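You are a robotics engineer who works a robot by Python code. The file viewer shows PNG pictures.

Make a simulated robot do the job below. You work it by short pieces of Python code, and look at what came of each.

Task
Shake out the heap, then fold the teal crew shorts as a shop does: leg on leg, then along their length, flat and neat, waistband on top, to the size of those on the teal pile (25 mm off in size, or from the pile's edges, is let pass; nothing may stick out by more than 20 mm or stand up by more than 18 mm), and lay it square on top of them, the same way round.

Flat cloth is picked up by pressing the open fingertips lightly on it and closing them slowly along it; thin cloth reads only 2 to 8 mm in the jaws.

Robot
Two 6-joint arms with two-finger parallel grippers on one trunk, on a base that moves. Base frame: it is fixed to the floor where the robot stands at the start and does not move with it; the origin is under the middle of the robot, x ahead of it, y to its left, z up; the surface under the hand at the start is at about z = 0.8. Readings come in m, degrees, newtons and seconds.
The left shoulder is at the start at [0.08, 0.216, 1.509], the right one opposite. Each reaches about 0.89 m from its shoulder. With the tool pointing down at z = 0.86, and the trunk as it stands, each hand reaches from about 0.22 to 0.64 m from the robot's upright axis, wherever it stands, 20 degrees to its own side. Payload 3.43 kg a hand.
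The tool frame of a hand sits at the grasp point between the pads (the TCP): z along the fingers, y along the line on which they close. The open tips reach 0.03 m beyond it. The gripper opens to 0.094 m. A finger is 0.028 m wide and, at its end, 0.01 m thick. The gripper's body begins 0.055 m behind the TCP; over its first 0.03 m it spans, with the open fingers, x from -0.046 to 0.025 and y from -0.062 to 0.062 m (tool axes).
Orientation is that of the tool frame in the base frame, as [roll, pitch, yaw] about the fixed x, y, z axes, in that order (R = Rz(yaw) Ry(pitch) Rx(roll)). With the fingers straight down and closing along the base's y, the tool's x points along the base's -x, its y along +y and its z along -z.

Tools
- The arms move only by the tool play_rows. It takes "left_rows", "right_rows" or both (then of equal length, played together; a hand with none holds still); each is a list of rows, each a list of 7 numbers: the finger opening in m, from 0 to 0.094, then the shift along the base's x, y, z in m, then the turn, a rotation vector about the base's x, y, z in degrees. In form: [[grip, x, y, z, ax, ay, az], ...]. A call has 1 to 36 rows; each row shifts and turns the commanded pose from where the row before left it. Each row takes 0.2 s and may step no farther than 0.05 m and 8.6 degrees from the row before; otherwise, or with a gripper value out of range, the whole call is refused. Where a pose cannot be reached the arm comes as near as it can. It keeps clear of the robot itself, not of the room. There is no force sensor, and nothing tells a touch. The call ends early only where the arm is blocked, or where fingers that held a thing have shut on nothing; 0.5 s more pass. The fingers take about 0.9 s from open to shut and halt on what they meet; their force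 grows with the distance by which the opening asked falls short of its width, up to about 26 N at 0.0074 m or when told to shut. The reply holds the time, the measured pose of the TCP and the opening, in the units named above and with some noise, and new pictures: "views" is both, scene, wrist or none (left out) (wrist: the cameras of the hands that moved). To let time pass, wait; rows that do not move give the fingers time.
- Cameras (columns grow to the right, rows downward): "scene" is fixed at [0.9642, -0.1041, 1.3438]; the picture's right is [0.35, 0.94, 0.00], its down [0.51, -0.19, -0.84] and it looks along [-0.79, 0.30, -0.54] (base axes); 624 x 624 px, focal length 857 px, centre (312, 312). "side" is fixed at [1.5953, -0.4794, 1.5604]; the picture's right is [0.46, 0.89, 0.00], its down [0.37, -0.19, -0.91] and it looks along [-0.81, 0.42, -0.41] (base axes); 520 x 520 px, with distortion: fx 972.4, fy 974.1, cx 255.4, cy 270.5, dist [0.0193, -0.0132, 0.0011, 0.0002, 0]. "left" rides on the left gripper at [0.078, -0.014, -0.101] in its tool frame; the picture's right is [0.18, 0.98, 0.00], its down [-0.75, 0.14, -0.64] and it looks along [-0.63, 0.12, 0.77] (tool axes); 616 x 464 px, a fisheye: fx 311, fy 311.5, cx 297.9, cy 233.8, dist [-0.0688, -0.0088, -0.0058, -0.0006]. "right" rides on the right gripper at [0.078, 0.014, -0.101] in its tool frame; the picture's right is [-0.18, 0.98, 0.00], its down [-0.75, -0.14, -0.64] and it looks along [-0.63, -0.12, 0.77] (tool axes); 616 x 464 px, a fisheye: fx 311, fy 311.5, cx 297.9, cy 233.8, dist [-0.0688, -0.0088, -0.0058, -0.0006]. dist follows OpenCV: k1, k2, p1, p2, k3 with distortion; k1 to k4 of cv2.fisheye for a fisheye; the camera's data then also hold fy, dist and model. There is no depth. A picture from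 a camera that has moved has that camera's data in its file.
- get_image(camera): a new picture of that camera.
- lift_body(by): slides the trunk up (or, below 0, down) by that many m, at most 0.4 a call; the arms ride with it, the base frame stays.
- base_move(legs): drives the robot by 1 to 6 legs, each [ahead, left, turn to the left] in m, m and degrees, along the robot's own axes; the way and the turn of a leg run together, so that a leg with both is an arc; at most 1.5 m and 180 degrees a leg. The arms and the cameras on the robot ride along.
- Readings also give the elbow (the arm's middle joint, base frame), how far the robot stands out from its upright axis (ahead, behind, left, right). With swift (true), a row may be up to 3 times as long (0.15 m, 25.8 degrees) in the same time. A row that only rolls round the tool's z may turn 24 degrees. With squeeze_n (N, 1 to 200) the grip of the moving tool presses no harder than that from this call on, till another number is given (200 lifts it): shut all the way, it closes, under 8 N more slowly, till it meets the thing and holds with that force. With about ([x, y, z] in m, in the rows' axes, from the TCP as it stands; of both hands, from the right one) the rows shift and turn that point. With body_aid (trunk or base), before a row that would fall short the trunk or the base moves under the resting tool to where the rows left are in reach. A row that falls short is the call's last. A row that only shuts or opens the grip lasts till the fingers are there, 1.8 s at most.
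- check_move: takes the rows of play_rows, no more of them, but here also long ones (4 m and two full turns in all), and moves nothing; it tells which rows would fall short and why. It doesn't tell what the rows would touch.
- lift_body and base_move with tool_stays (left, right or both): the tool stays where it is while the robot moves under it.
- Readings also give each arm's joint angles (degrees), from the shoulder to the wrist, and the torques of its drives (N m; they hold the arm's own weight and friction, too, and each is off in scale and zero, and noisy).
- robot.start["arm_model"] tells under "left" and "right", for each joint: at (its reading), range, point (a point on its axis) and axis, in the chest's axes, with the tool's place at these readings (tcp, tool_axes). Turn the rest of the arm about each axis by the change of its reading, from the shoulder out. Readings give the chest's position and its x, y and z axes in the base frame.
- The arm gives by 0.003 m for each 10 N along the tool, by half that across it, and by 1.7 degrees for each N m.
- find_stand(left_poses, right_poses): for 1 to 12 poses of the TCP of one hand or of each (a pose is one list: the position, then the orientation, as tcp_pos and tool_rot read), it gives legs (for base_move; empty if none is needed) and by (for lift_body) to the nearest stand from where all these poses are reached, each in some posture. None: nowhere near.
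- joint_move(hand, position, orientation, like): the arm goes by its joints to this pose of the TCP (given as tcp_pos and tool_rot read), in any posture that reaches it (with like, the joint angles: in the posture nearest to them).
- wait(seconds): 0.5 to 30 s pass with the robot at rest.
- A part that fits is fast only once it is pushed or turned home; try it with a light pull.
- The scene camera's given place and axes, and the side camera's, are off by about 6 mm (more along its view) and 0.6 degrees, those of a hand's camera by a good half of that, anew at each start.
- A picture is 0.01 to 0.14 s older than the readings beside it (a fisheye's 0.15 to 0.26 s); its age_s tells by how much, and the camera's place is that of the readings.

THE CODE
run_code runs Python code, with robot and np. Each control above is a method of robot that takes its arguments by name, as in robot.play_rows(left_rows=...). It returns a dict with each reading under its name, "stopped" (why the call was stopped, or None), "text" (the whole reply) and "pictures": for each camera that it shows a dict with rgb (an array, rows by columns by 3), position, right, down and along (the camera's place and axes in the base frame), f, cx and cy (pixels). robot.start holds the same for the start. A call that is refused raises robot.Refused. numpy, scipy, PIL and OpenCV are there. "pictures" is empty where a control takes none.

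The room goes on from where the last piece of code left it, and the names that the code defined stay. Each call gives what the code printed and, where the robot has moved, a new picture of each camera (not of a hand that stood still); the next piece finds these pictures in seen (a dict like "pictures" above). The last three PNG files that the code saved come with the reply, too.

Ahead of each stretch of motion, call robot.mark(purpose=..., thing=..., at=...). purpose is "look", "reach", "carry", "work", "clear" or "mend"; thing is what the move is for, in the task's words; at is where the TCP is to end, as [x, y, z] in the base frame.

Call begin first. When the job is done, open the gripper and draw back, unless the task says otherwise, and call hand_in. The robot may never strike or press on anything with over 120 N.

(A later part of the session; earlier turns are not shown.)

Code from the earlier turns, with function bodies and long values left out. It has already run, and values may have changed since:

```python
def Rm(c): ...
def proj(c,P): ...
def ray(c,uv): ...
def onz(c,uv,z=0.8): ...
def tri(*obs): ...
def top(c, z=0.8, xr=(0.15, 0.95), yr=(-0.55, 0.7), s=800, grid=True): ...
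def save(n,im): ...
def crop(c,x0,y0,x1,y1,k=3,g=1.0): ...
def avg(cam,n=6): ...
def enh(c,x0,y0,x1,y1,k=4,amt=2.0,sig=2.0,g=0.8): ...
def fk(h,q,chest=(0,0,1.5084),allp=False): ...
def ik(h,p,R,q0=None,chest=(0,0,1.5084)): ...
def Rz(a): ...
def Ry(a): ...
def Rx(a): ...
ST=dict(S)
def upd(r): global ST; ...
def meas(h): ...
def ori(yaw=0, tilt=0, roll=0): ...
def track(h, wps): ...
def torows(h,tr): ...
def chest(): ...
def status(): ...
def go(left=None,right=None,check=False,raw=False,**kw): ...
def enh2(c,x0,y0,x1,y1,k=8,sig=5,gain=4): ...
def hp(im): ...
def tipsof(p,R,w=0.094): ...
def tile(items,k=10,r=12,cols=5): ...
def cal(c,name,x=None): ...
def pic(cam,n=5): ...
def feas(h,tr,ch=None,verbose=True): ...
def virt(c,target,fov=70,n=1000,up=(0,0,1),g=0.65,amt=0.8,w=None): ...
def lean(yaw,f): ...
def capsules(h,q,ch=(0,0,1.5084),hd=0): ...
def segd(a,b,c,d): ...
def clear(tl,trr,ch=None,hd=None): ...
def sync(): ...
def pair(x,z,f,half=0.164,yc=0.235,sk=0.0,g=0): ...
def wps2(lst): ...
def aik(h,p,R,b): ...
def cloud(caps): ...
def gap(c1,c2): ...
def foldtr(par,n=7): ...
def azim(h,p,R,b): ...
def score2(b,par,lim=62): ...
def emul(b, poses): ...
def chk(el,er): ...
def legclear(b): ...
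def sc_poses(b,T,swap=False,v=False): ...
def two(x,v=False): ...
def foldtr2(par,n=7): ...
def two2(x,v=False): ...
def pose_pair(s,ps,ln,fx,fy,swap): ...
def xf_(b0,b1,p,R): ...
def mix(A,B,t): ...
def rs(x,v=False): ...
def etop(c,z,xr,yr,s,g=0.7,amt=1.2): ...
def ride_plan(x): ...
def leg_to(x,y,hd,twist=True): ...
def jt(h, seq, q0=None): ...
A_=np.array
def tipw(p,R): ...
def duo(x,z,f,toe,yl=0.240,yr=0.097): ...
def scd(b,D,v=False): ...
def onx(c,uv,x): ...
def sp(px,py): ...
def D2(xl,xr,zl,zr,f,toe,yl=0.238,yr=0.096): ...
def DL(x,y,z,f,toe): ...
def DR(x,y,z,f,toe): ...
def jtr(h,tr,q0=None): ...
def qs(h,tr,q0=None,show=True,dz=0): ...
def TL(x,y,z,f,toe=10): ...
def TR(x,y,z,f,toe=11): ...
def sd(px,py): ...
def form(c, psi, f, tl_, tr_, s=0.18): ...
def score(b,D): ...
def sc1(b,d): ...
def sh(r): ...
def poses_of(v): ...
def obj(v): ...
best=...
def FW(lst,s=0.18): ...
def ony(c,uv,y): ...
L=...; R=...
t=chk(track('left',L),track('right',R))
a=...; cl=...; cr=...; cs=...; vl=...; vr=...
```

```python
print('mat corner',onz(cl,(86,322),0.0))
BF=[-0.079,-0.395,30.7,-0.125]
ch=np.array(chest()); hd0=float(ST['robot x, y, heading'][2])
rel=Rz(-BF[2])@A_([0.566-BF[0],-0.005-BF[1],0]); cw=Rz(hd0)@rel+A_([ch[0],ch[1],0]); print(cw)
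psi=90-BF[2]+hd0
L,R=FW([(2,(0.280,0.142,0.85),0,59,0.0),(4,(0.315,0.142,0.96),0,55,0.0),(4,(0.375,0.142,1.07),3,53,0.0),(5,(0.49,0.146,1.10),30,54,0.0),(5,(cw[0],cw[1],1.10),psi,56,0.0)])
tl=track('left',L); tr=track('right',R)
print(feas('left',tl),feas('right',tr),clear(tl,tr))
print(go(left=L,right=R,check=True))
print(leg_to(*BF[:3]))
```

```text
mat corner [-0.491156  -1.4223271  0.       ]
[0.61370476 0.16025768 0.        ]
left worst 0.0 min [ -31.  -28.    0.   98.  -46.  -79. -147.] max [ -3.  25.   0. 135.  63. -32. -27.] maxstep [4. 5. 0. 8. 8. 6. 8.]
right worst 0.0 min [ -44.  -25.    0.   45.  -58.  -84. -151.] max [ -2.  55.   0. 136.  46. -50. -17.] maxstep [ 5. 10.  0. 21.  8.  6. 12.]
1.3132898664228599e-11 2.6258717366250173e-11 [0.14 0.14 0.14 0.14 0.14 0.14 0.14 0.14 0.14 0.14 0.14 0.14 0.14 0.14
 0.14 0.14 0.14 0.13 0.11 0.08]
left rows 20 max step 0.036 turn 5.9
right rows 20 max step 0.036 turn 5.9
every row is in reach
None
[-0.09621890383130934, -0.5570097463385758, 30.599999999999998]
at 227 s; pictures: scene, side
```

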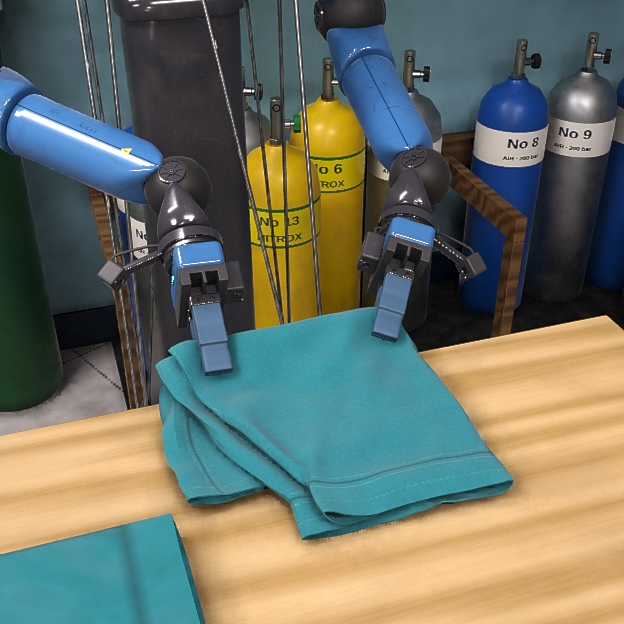

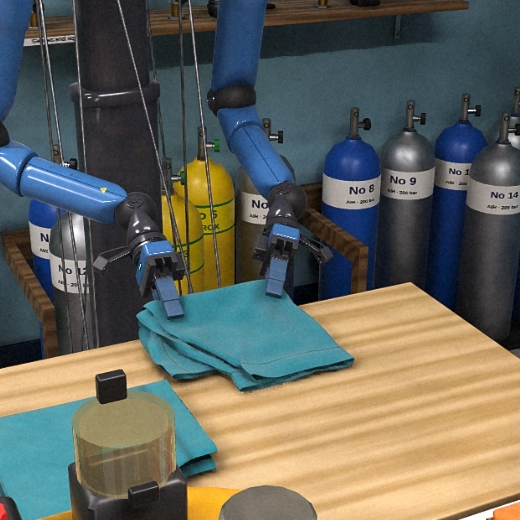

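```python
dd=[np.linalg.norm((a[0]+0.03*a[1][:,2])-(c[0]+0.03*c[1][:,2])) for a,c in zip(tl,tr)]; print(np.round(dd,4))
b,D=poses_of(best)
for i,(h,t_) in enumerate([('left',tl),('right',tr)]):
    q=qs(h,t_,show=False)[-1]
    print(h,np.round(qs(h,emul(b,[d[i] for d in D]),q0=q,show=False)).astype(int).tolist())
if max(dd)<0.183:
    robot.mark(purpose='carry',thing='folded teal crew shorts to the teal pile',at=[0.566,-0.27,0.885])
    go(left=L,right=R)
    cl=pic('left',3); cr=pic('right',3); cs=pic('scene',3); cd=pic('side',3)
```

```text
[0.18   0.18   0.18   0.18   0.18   0.18   0.18   0.1801 0.1802 0.18
 0.1788 0.1772 0.1767 0.1779 0.18   0.1811 0.1807 0.1799 0.1794 0.18  ]
left [[-32, 23, 0, 95, -48, -76, -23], [-35, 21, 0, 91, -45, -76, -15], [-39, 21, 0, 86, -42, -76, -6], [-43, 21, 0, 80, -35, -74, 4], [-47, 22, 0, 74, -29, -71, 13], [-49, 23, 0, 71, -26, -69, 17], [-47, 22, 0, 75, -9, -67, 17], [-45, 22, 0, 81, -6, -72, 16]]
right [[-1, 54, 0, 43, 48, -65, -155], [1, 50, 0, 44, 43, -68, -156], [4, 47, 0, 46, 38, -70, -157], [6, 43, 0, 48, 28, -74, -158], [8, 41, 0, 47, 20, -77, -159], [10, 40, 0, 48, 16, -78, -160], [7, 43, 0, 46, -1, -85, -156], [6, 43, 0, 52, -4, -92, -156]]
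left pos [0.5127 0.1963 1.1129] rot [119.9, 17.3, 122.0] grip 0.0122 err mm [ 0.9  0.3 -1.3] q [-30.9, 24.5, 0.0, 98.1, -45.5, -79.3, -26.7]
right pos [0.6774 0.0945 1.1157] rot [-124.0, -2.4, -33.9] grip 0.0137 err mm [ 0.7  0.3 -1. ] q [-1.6, 55.1, 0.0, 45.5, 45.4, -67.3, -151.1]
t 232.4 chest [-0.1392, 0.1529, 1.3839] base [-0.1335, 0.1608, 0.1]
at 234 s; pictures: scene, right, left, side
```

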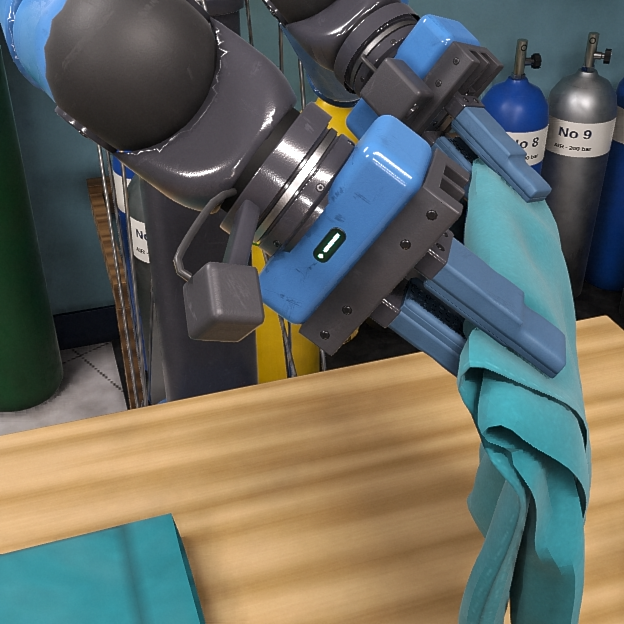

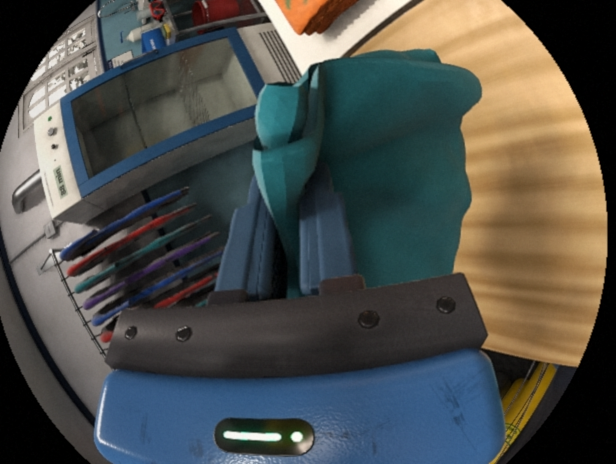

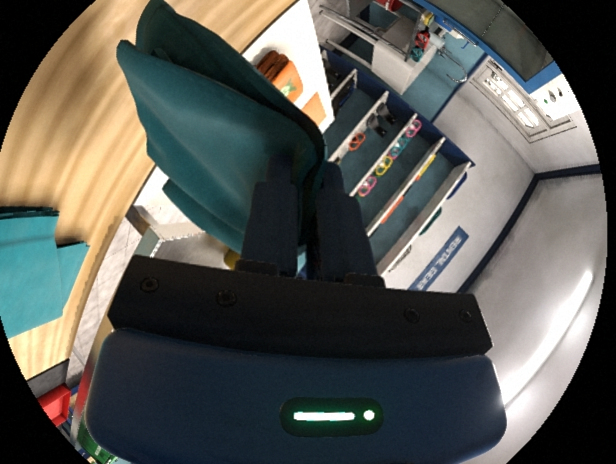

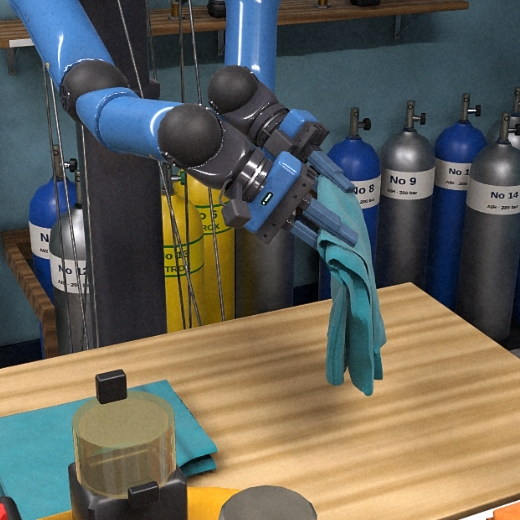

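```python
save('a',etop(cl,0.822,(0.38,0.82),(-0.4,0.05),2000))
cl_pile=cl
r=robot.base_move(legs=[leg_to(*BF[:3])]); upd(r); print(r['stopped']); sync(); status()
cl=pic('left',4); cr=pic('right',4); cs=pic('scene',4); cd=pic('side',4)
save('b',etop(cl,0.822,(0.38,0.82),(-0.4,0.05),2000)); save('c',etop(cr,0.822,(0.38,0.82),(-0.4,0.05),2000))
```

```text
None
left pos [ 0.4625 -0.0385  1.1116] rot [119.9, 17.2, 152.8] grip 0.0122 err mm [0. 0. 0.] q [-31.7, 24.7, 0.0, 98.0, -46.3, -79.7, -26.4]
right pos [ 0.6564 -0.041   1.1136] rot [-124.0, -2.3, -3.1] grip 0.0133 err mm [0. 0. 0.] q [-1.0, 54.5, 0.0, 46.9, 45.8, -68.0, -151.0]
t 238.5 chest [-0.0758, -0.4017, 1.3831] base [-0.0803, -0.3984, 30.8]
at 240 s; pictures: scene, right, left, side, a.png, b.png, c.png
```

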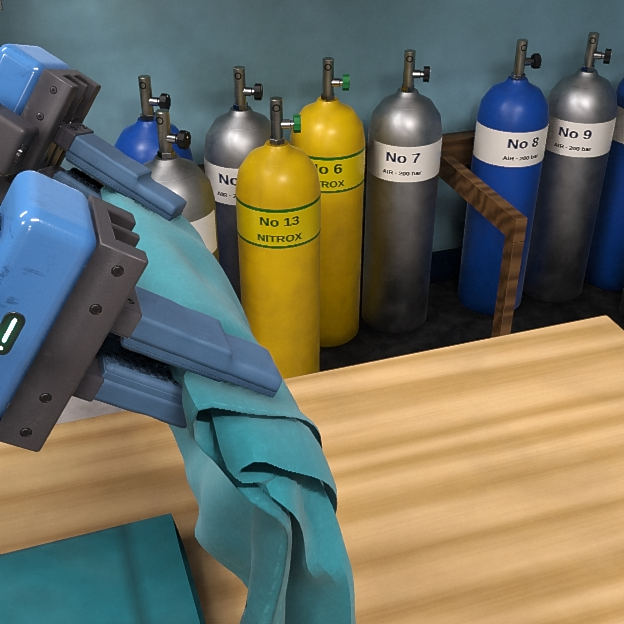

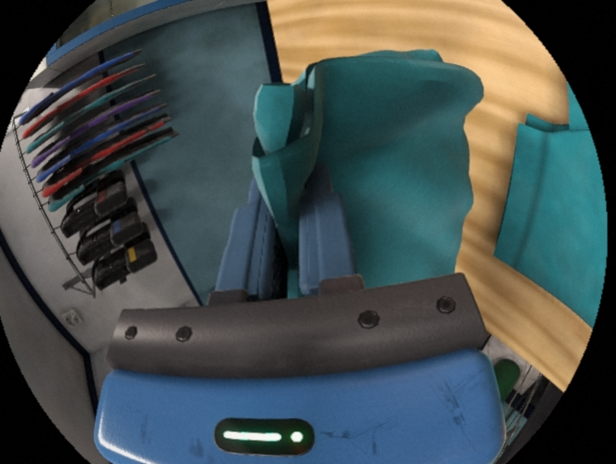

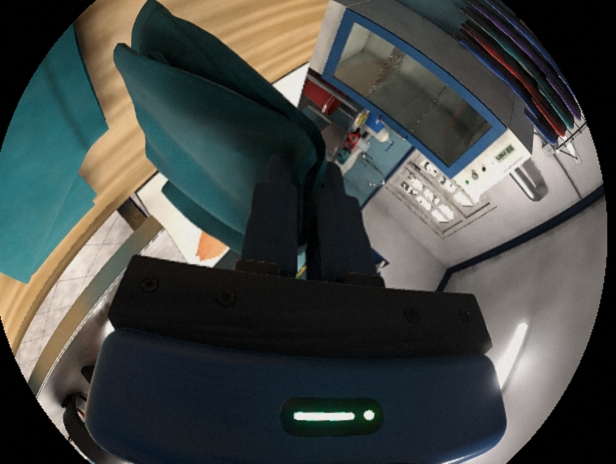

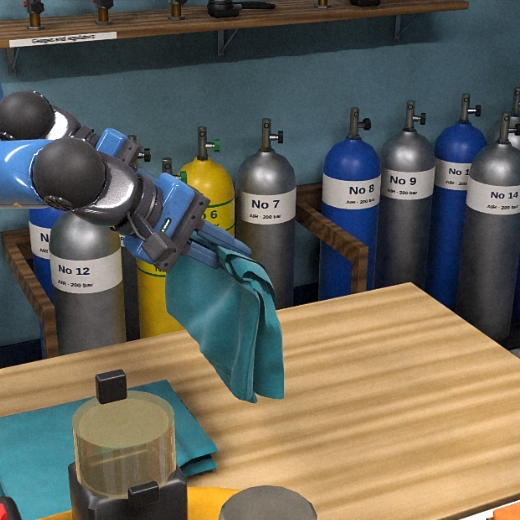

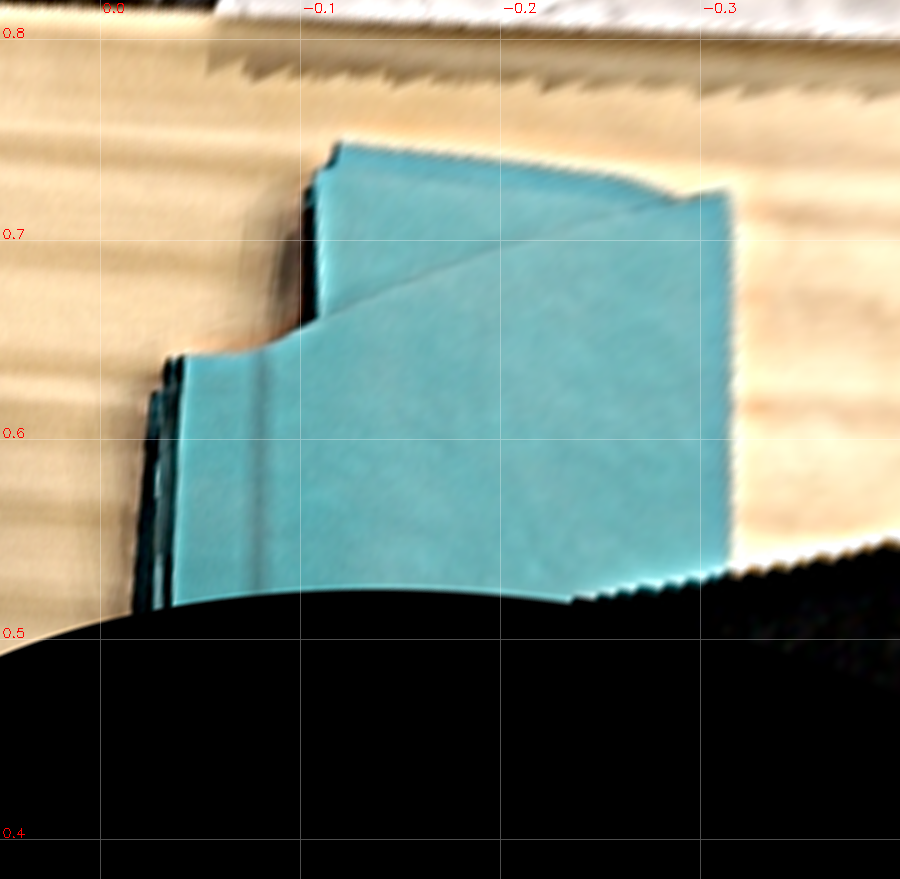

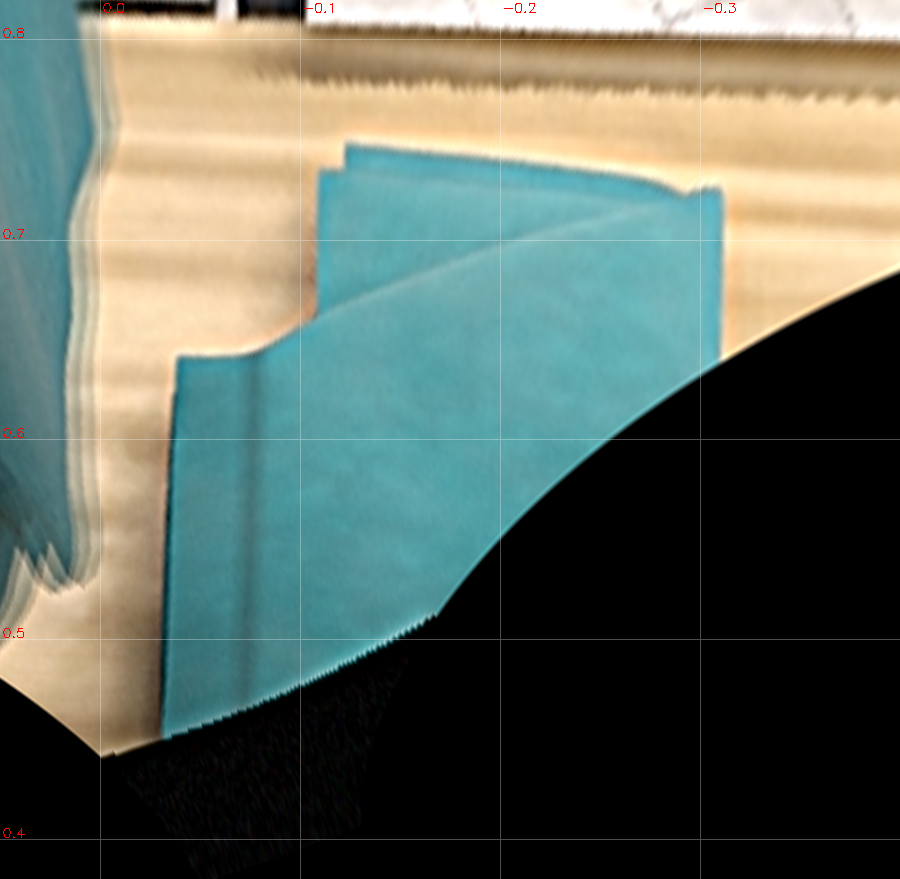

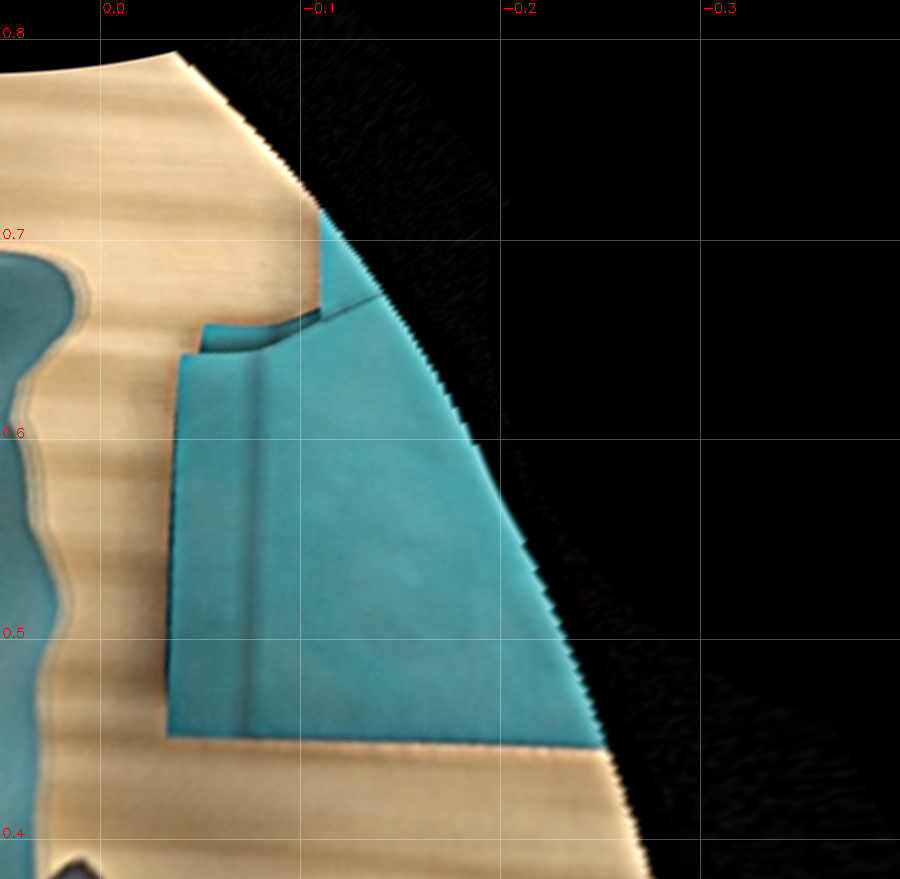

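```python
CX=0.565
L,R=FW([(2,(CX-0.003,-0.02,1.06),90.3,55,0.0),(3,(CX,-0.045,1.012),90,49,0.0),(4,(CX,-0.10,0.965),90,43,0.0),(4,(CX,-0.165,0.915),90,34,0.0),(4,(CX,-0.218,0.878),90,27,0.0),(2,(CX,-0.238,0.864),90,24,0.0)])
tl=track('left',L); tr=track('right',R)
print(feas('left',tl),feas('right',tr),clear(tl,tr))
dd=[np.linalg.norm((a[0]+0.03*a[1][:,2])-(c[0]+0.03*c[1][:,2])) for a,c in zip(tl,tr)]; print(np.round(dd,4))
L2,R2=FW([(2,(CX,-0.252,0.858),90,21,0.0),(4,(CX,-0.30,0.868),90,5,0.08),(3,(CX,-0.305,0.92),90,0,0.08)])
t=chk(track('left',L+L2),track('right',R+R2)); print(t)
```

```text
left worst 0.0 min [-48.  20.   0.  72. -47. -78. -24.] max [-32.  23.   0.  97. -31. -69.  15.] maxstep [1. 1. 0. 2. 1. 1. 3.]
right worst 0.0 min [  -1.   40.    0.   41.   21.  -75. -161.] max [   9.   53.    0.   48.   46.  -65. -152.] maxstep [1. 1. 0. 2. 2. 1. 2.]
1.0625195795573324e-12 2.0106514873816435e-11 [0.08 0.08 0.08 0.08 0.08 0.07 0.07 0.07 0.06 0.06 0.06 0.05 0.05 0.05
 0.05 0.04 0.04 0.04 0.04]
[0.18 0.18 0.18 0.18 0.18 0.18 0.18 0.18 0.18 0.18 0.18 0.18 0.18 0.18
 0.18 0.18 0.18 0.18 0.18]
every row is in reach
at 240 s; pictures: scene, side
```

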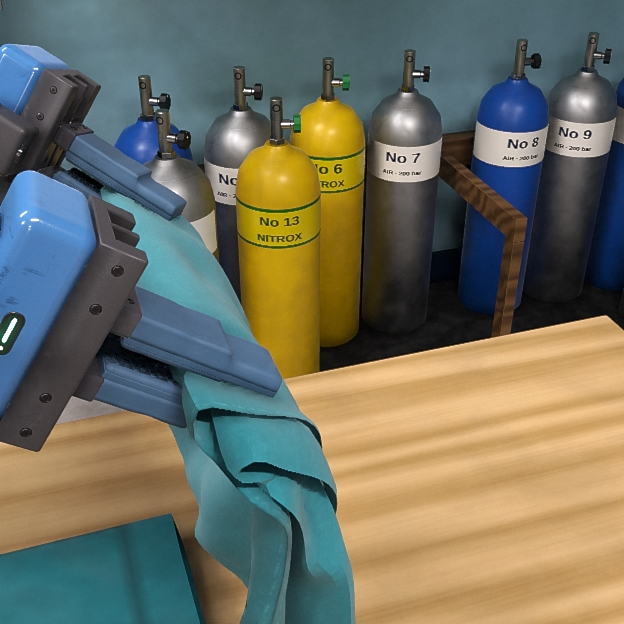

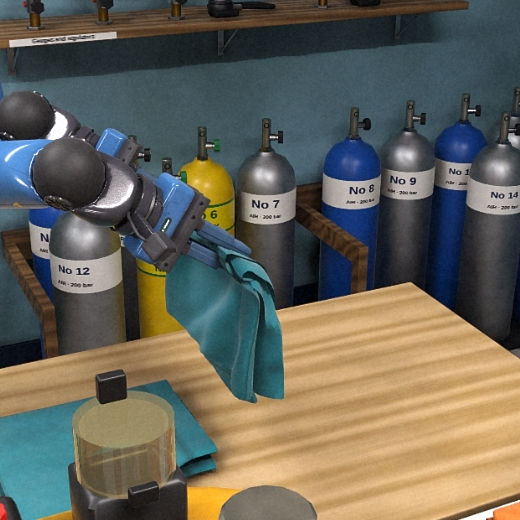

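```python
go(left=L[:3],right=R[:3])
cl=pic('left',3); cr=pic('right',3); cs=pic('scene',3); cd=pic('side',3)
save('a',virt(cl,(0.50,-0.06,0.86),fov=90,n=900,g=0.5,amt=1.0)[0]); save('b',virt(cr,(0.66,-0.06,0.86),fov=90,n=900,g=0.5,amt=1.0)[0])
```

```text
left pos [ 0.458  -0.119   0.9859] rot [132.3, 23.1, 156.8] grip 0.0118 err mm [-1.1 -1.6  2.3] q [-38.5, 19.7, 0.0, 87.4, -41.5, -75.6, -6.3]
right pos [ 0.6504 -0.123   0.9899] rot [-137.0, -3.0, -2.7] grip 0.0129 err mm [-2.5 -2.6  3. ] q [3.0, 45.5, 0.0, 48.2, 37.1, -70.7, -156.0]
t 243.1 chest [-0.0771, -0.3998, 1.3832] base [-0.0805, -0.3981, 30.8]
at 243 s; pictures: scene, right, left, side, a.png, b.png
```

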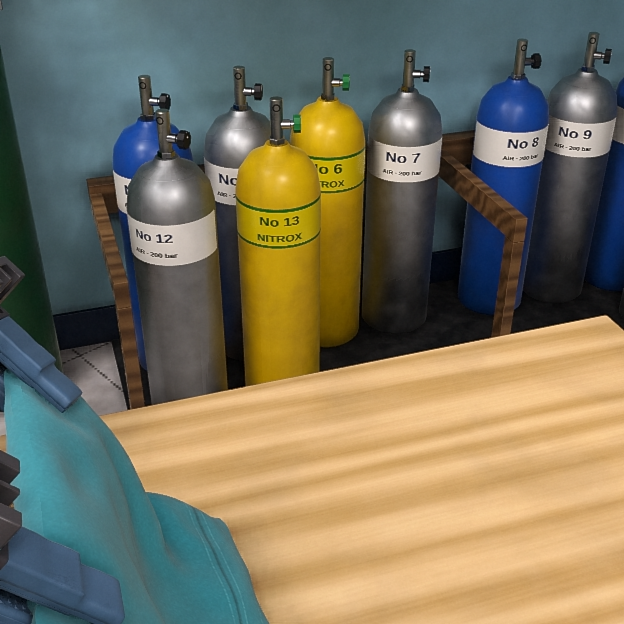

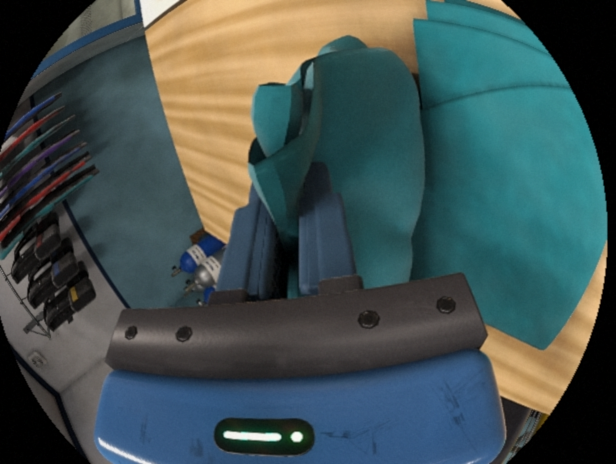

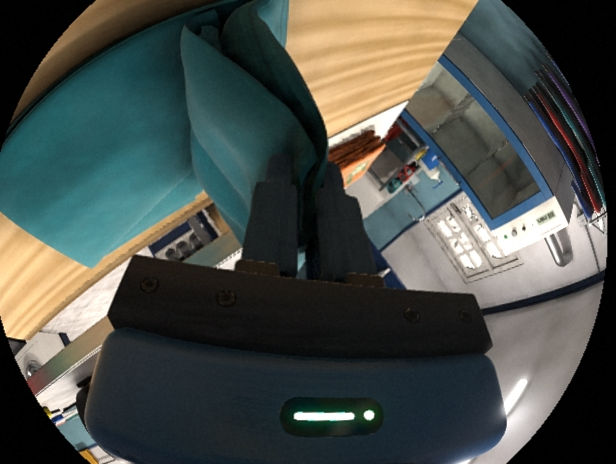

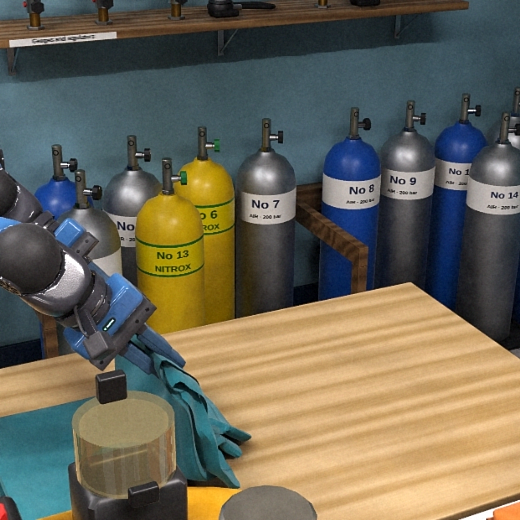

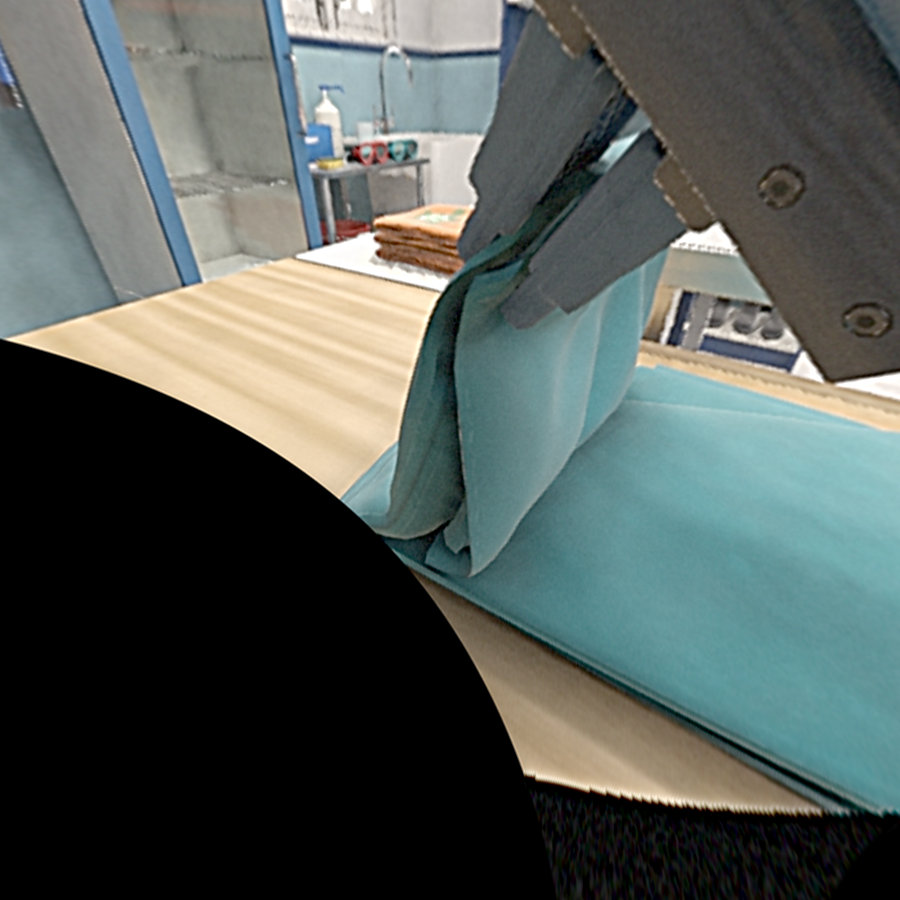

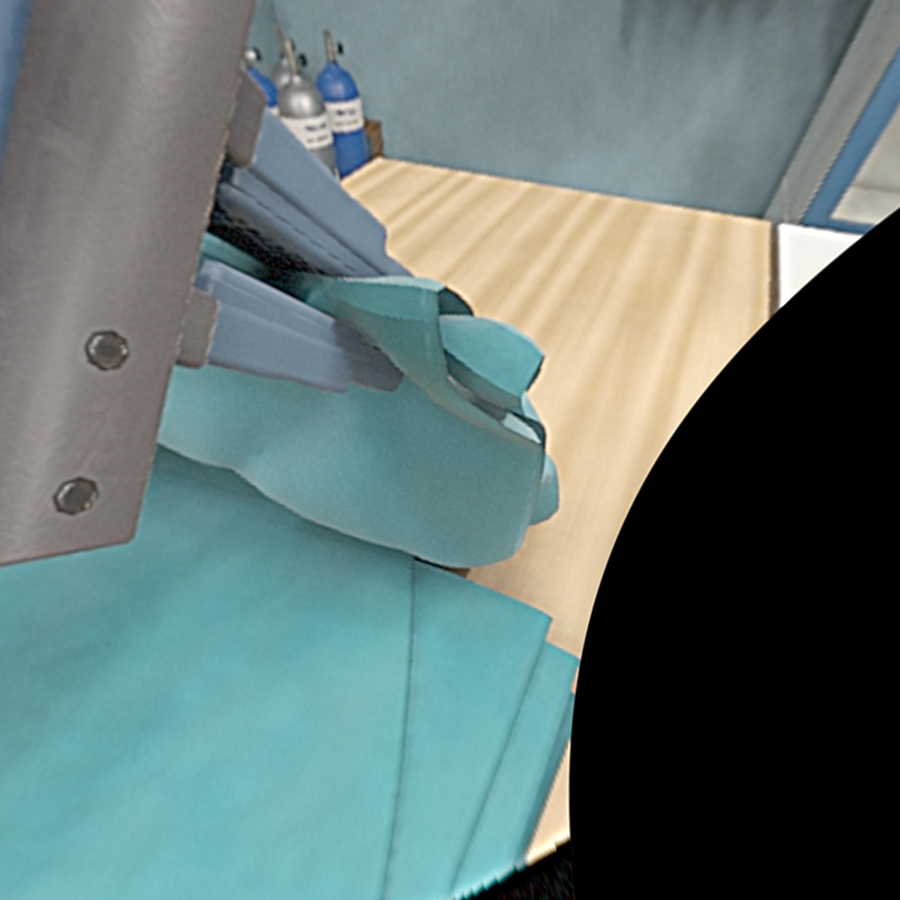

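```python
_,vl=virt(cl,(0.50,-0.06,0.86),fov=90,n=900)
print(onz(vl,(472,575),0.824),onz(vl,(427,560),0.824),onz(vl,(385,535),0.826),onz(vl,(520,620),0.822))
sync()
L,R=FW([(4,(CX,-0.168,0.917),90,34,0.0),(4,(CX,-0.220,0.879),90,27,0.0),(2,(CX,-0.238,0.864),90,24,0.0)])
t=chk(track('left',L),track('right',R)); print(t)
if 'every row' in t:
    go(left=L,right=R)
    cl=pic('left',4); cr=pic('right',4); cs=pic('scene',4); cd=pic('side',4)
    a,vl=virt(cl,(0.48,-0.19,0.835),fov=100,n=1000,g=0.5,amt=1.0); save('a',a)
    a,vr=virt(cr,(0.69,-0.19,0.835),fov=100,n=1000,g=0.5,amt=1.0); save('b',a)
    save('c',etop(cs,0.83,(0.38,0.66),(-0.22,0.06),3000))
```

```text
[ 0.46056069 -0.0973299   0.824     ] [ 0.45637357 -0.07352626  0.824     ] [ 0.45682493 -0.04644895  0.826     ] [ 0.45224802 -0.12717949  0.822     ]
every row is in reach
left pos [ 0.4591 -0.2479  0.8871] rot [152.3, 28.6, 165.7] grip 0.0118 err mm [-0.   0.4 -0.1] q [-48.0, 22.5, 0.0, 71.3, -31.2, -69.6, 14.8]
right pos [ 0.6525 -0.2497  0.8912] rot [-156.0, -4.0, -1.6] grip 0.0129 err mm [-0.4  0.5 -0.1] q [9.3, 39.6, 0.0, 48.1, 21.2, -75.3, -160.9]
t 245.9 chest [-0.0771, -0.3996, 1.3832] base [-0.0804, -0.3981, 30.8]
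at 246 s; pictures: scene, right, left, side, a.png, b.png, c.png
```

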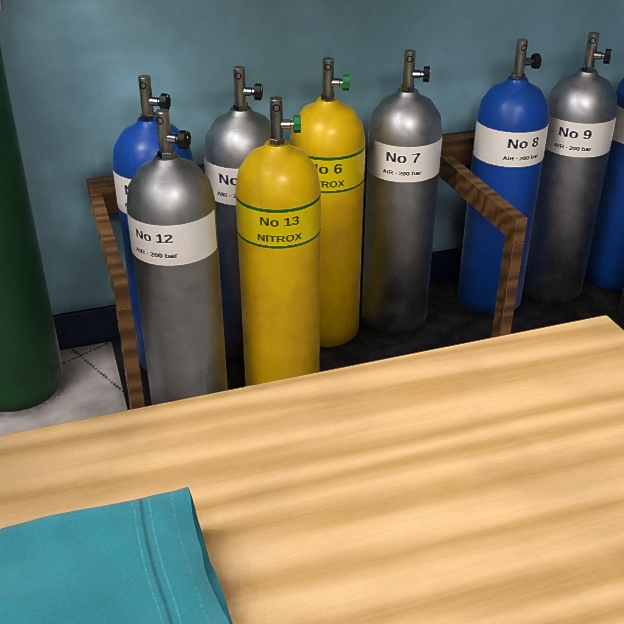

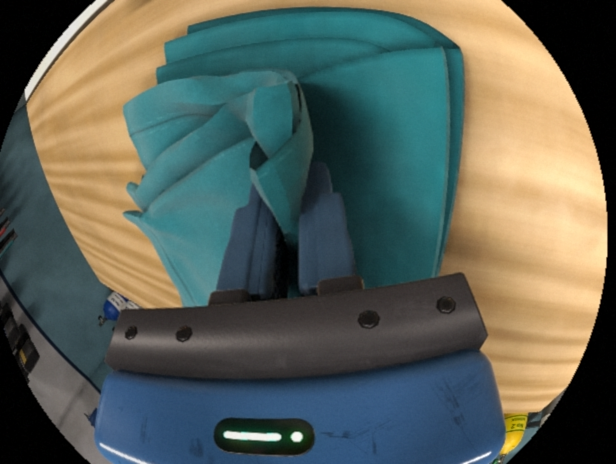

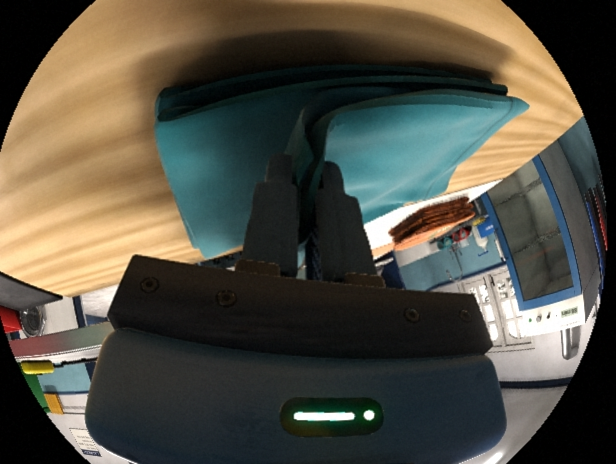

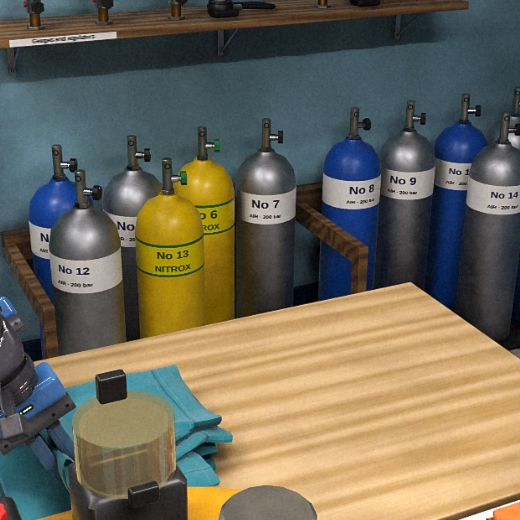

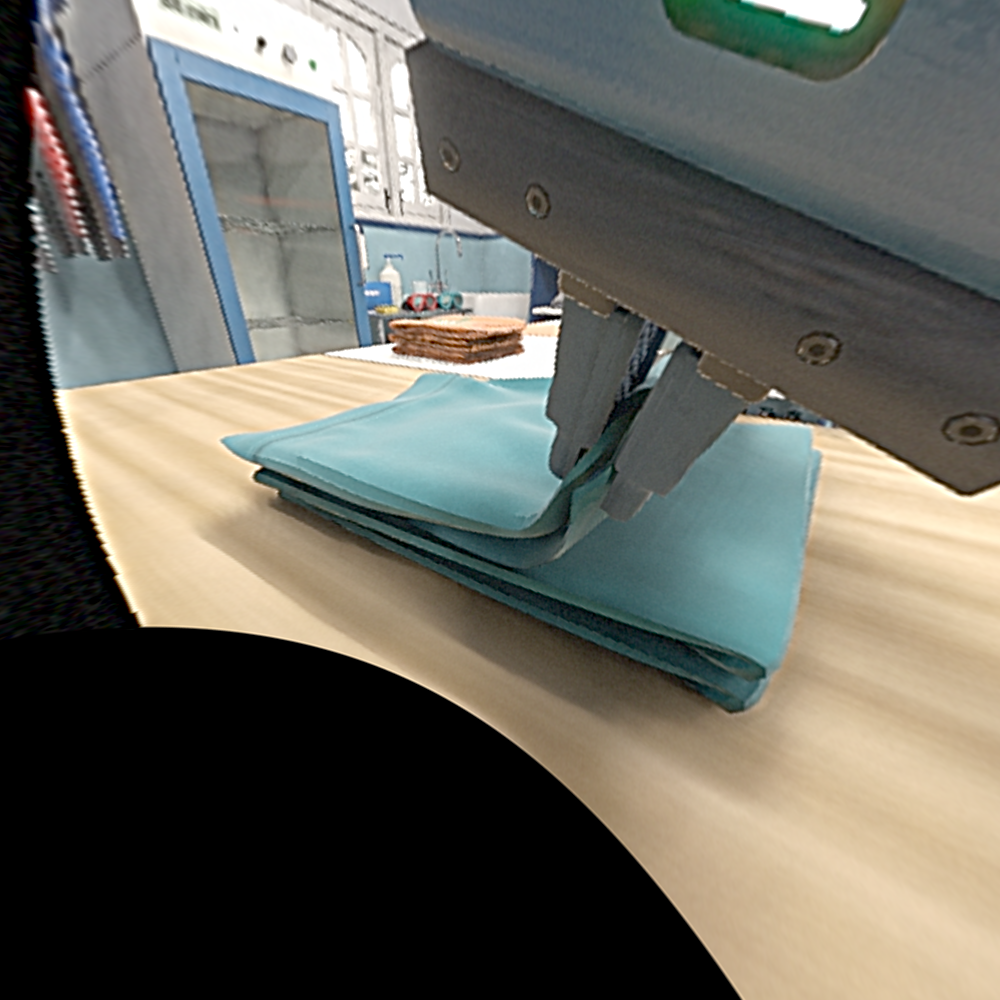

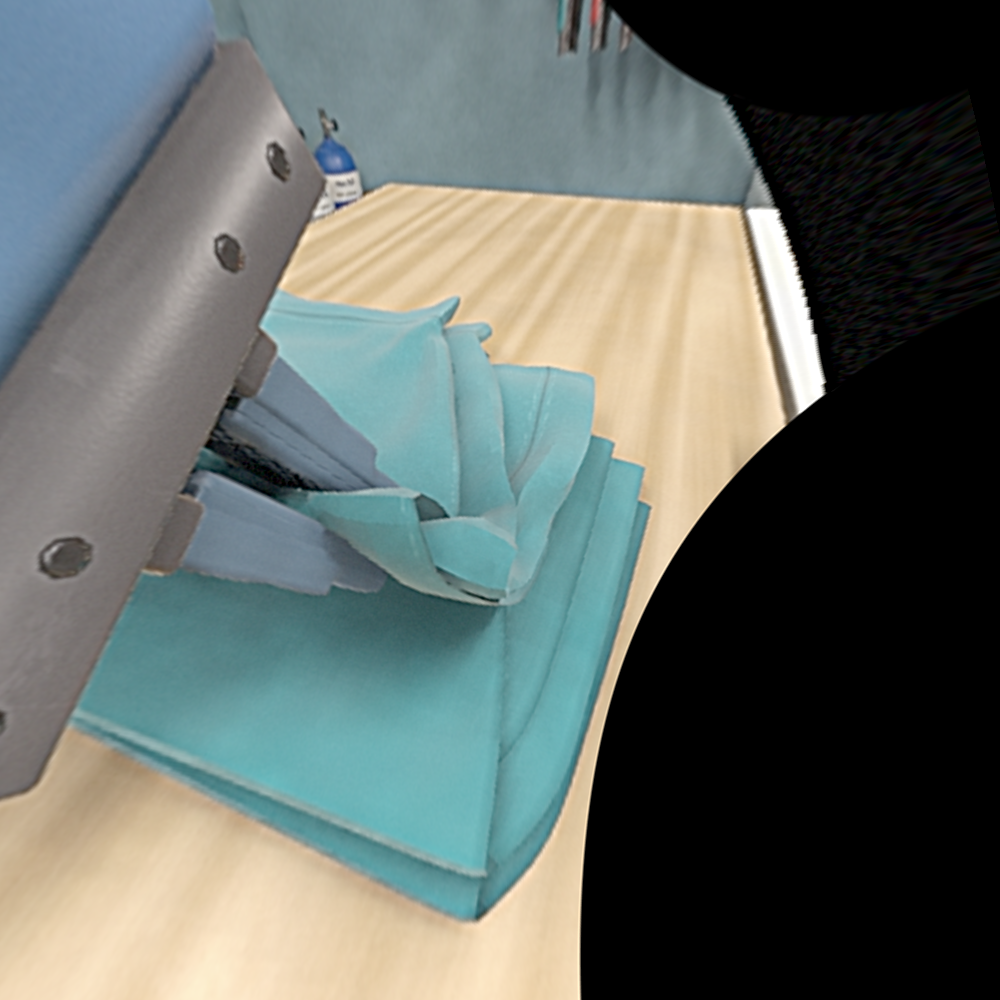

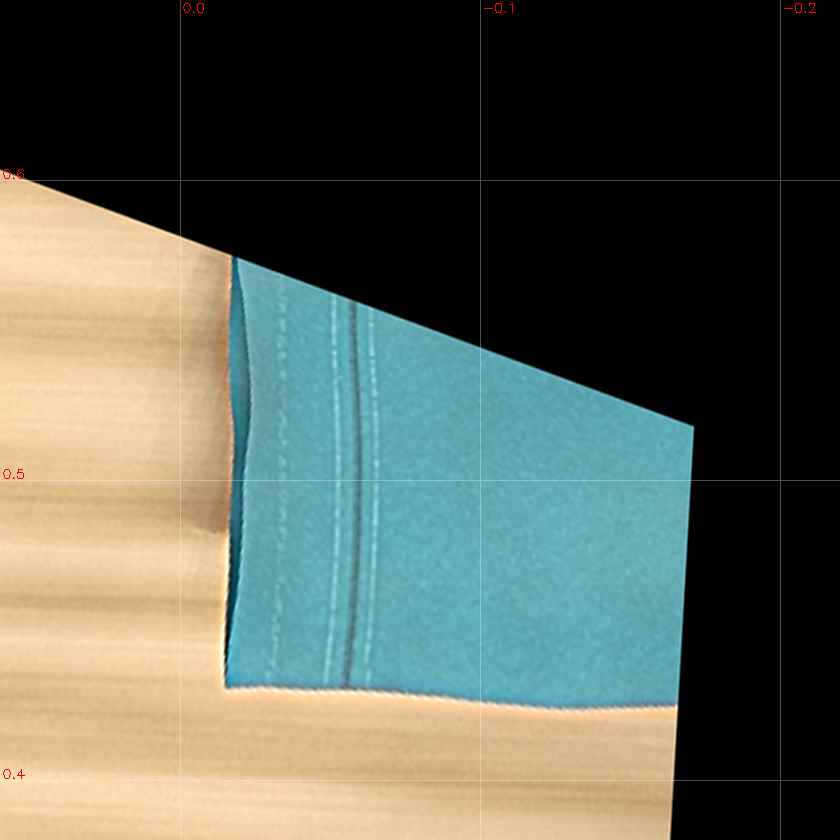

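```python
print('waist near',tri((vl,(221,440)),(cs,(188,488)),(cd,(175.5,364.5))))
print('pile waist near (top)',tri((vl,(254,475)),(cs,(173,514))))
print('pile fold near',onz(vl,(770,668),0.822),onz(vl,(745,710),0.805))
print('pile fold far',onz(vr,(487,875),0.822),onz(vr,(478,920),0.807))
print('waist far top',tri((vr,(457,298)),(cd,(221,418))),'low',tri((vr,(490,328)),(cd,(232,437))))
print('hem outer',onz(vr,(594,378),0.835),onz(vr,(594,378),0.845),'pile hem',onz(vr,(613,442),0.818),onz(vr,(645,465),0.814),onz(vr,(651,505),0.805))
print('near edge',onz(vl,(385,518),0.824),onz(vl,(520,568),0.826),onz(vl,(530,585),0.82))
save('a',etop(cr,0.835,(0.55,0.82),(-0.36,0.02),2500)); save('b',enh(cd,130,340,260,500,6,1.5,2.0,0.8))
```

```text
waist near (array([ 0.44599836, -0.01736924,  0.84169932]), [0.0030806439049514958, 0.0009908122071540816, 0.0022239304554000808])
pile waist near (top) (array([ 0.45067859, -0.03361365,  0.82060613]), [0.0022535196228268745, 0.00225351962282671])
pile fold near [ 0.45596446 -0.29965259  0.822     ] [ 0.45294558 -0.29760809  0.805     ]
pile fold far [ 0.72028243 -0.31322089  0.822     ] [ 0.72026702 -0.32350939  0.807     ]
waist far top (array([ 0.61020352, -0.02037093,  0.84678759]), [0.0015474197790138573, 0.0015474197790139885]) low (array([ 0.63259873, -0.01551193,  0.82685346]), [0.0033078117957906178, 0.0033078117957906954])
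hem outer [ 0.71883922 -0.0803193   0.835     ] [ 0.71914364 -0.09635322  0.845     ] pile hem [ 0.73700967 -0.1157442   0.818     ] [ 0.75648505 -0.12573945  0.814     ] [ 0.76291679 -0.14651627  0.805     ]
near edge [ 0.45337653 -0.14368494  0.824     ] [ 0.45263426 -0.2167299   0.826     ] [ 0.45252849 -0.2213353   0.82      ]
at 246 s; pictures: a.png, b.png
```

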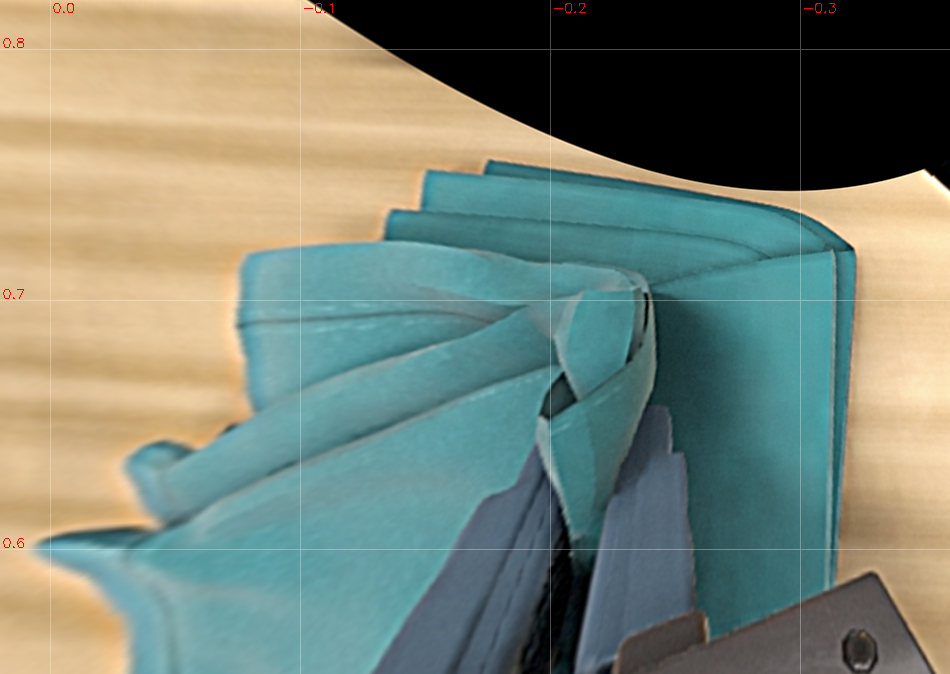

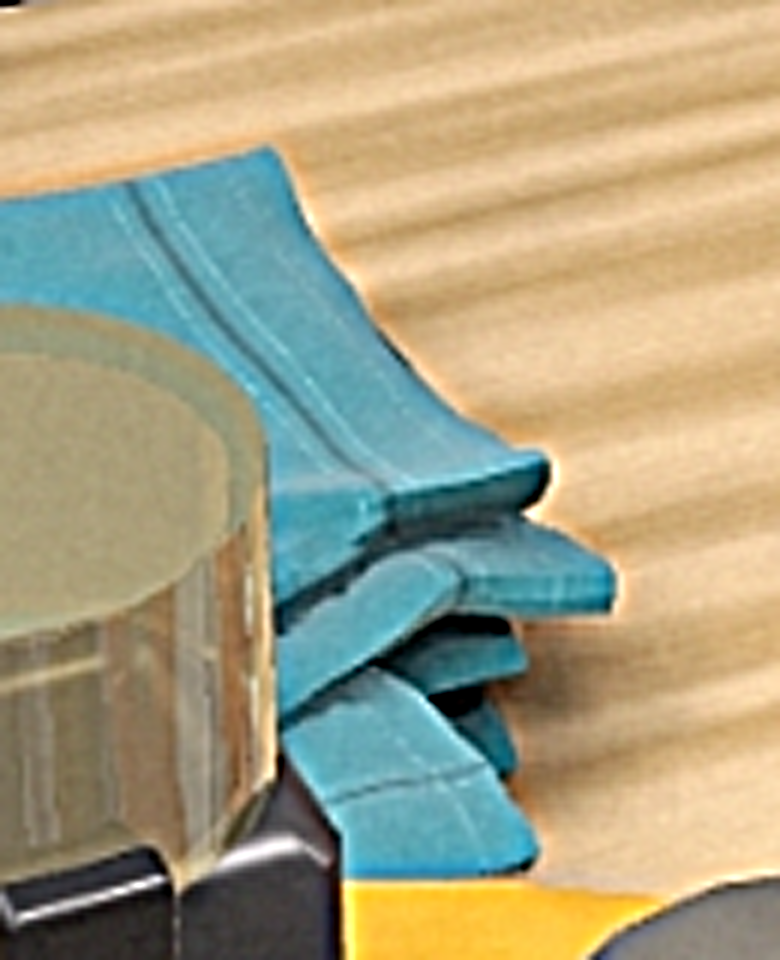

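```python
a,w1=virt(cl_pile,(0.72,-0.16,0.815),fov=24,n=900,g=0.7,amt=1.0); save('a',a)
a,w2=virt(cr,(0.735,-0.14,0.82),fov=40,n=900,g=0.7,amt=1.0); save('b',a)
a,w3=virt(cl,(0.45,-0.17,0.82),fov=95,n=1200,g=0.5,amt=1.0); save('c',a)
print(cl_pile['position'],cr['position'],cl['position'])
```

```text
[0.38844182 0.21760072 1.12650346] [ 0.72320432 -0.31022769  0.97838874] [ 0.34171418 -0.27968744  0.92312484]
at 246 s; pictures: a.png, b.png, c.png
```

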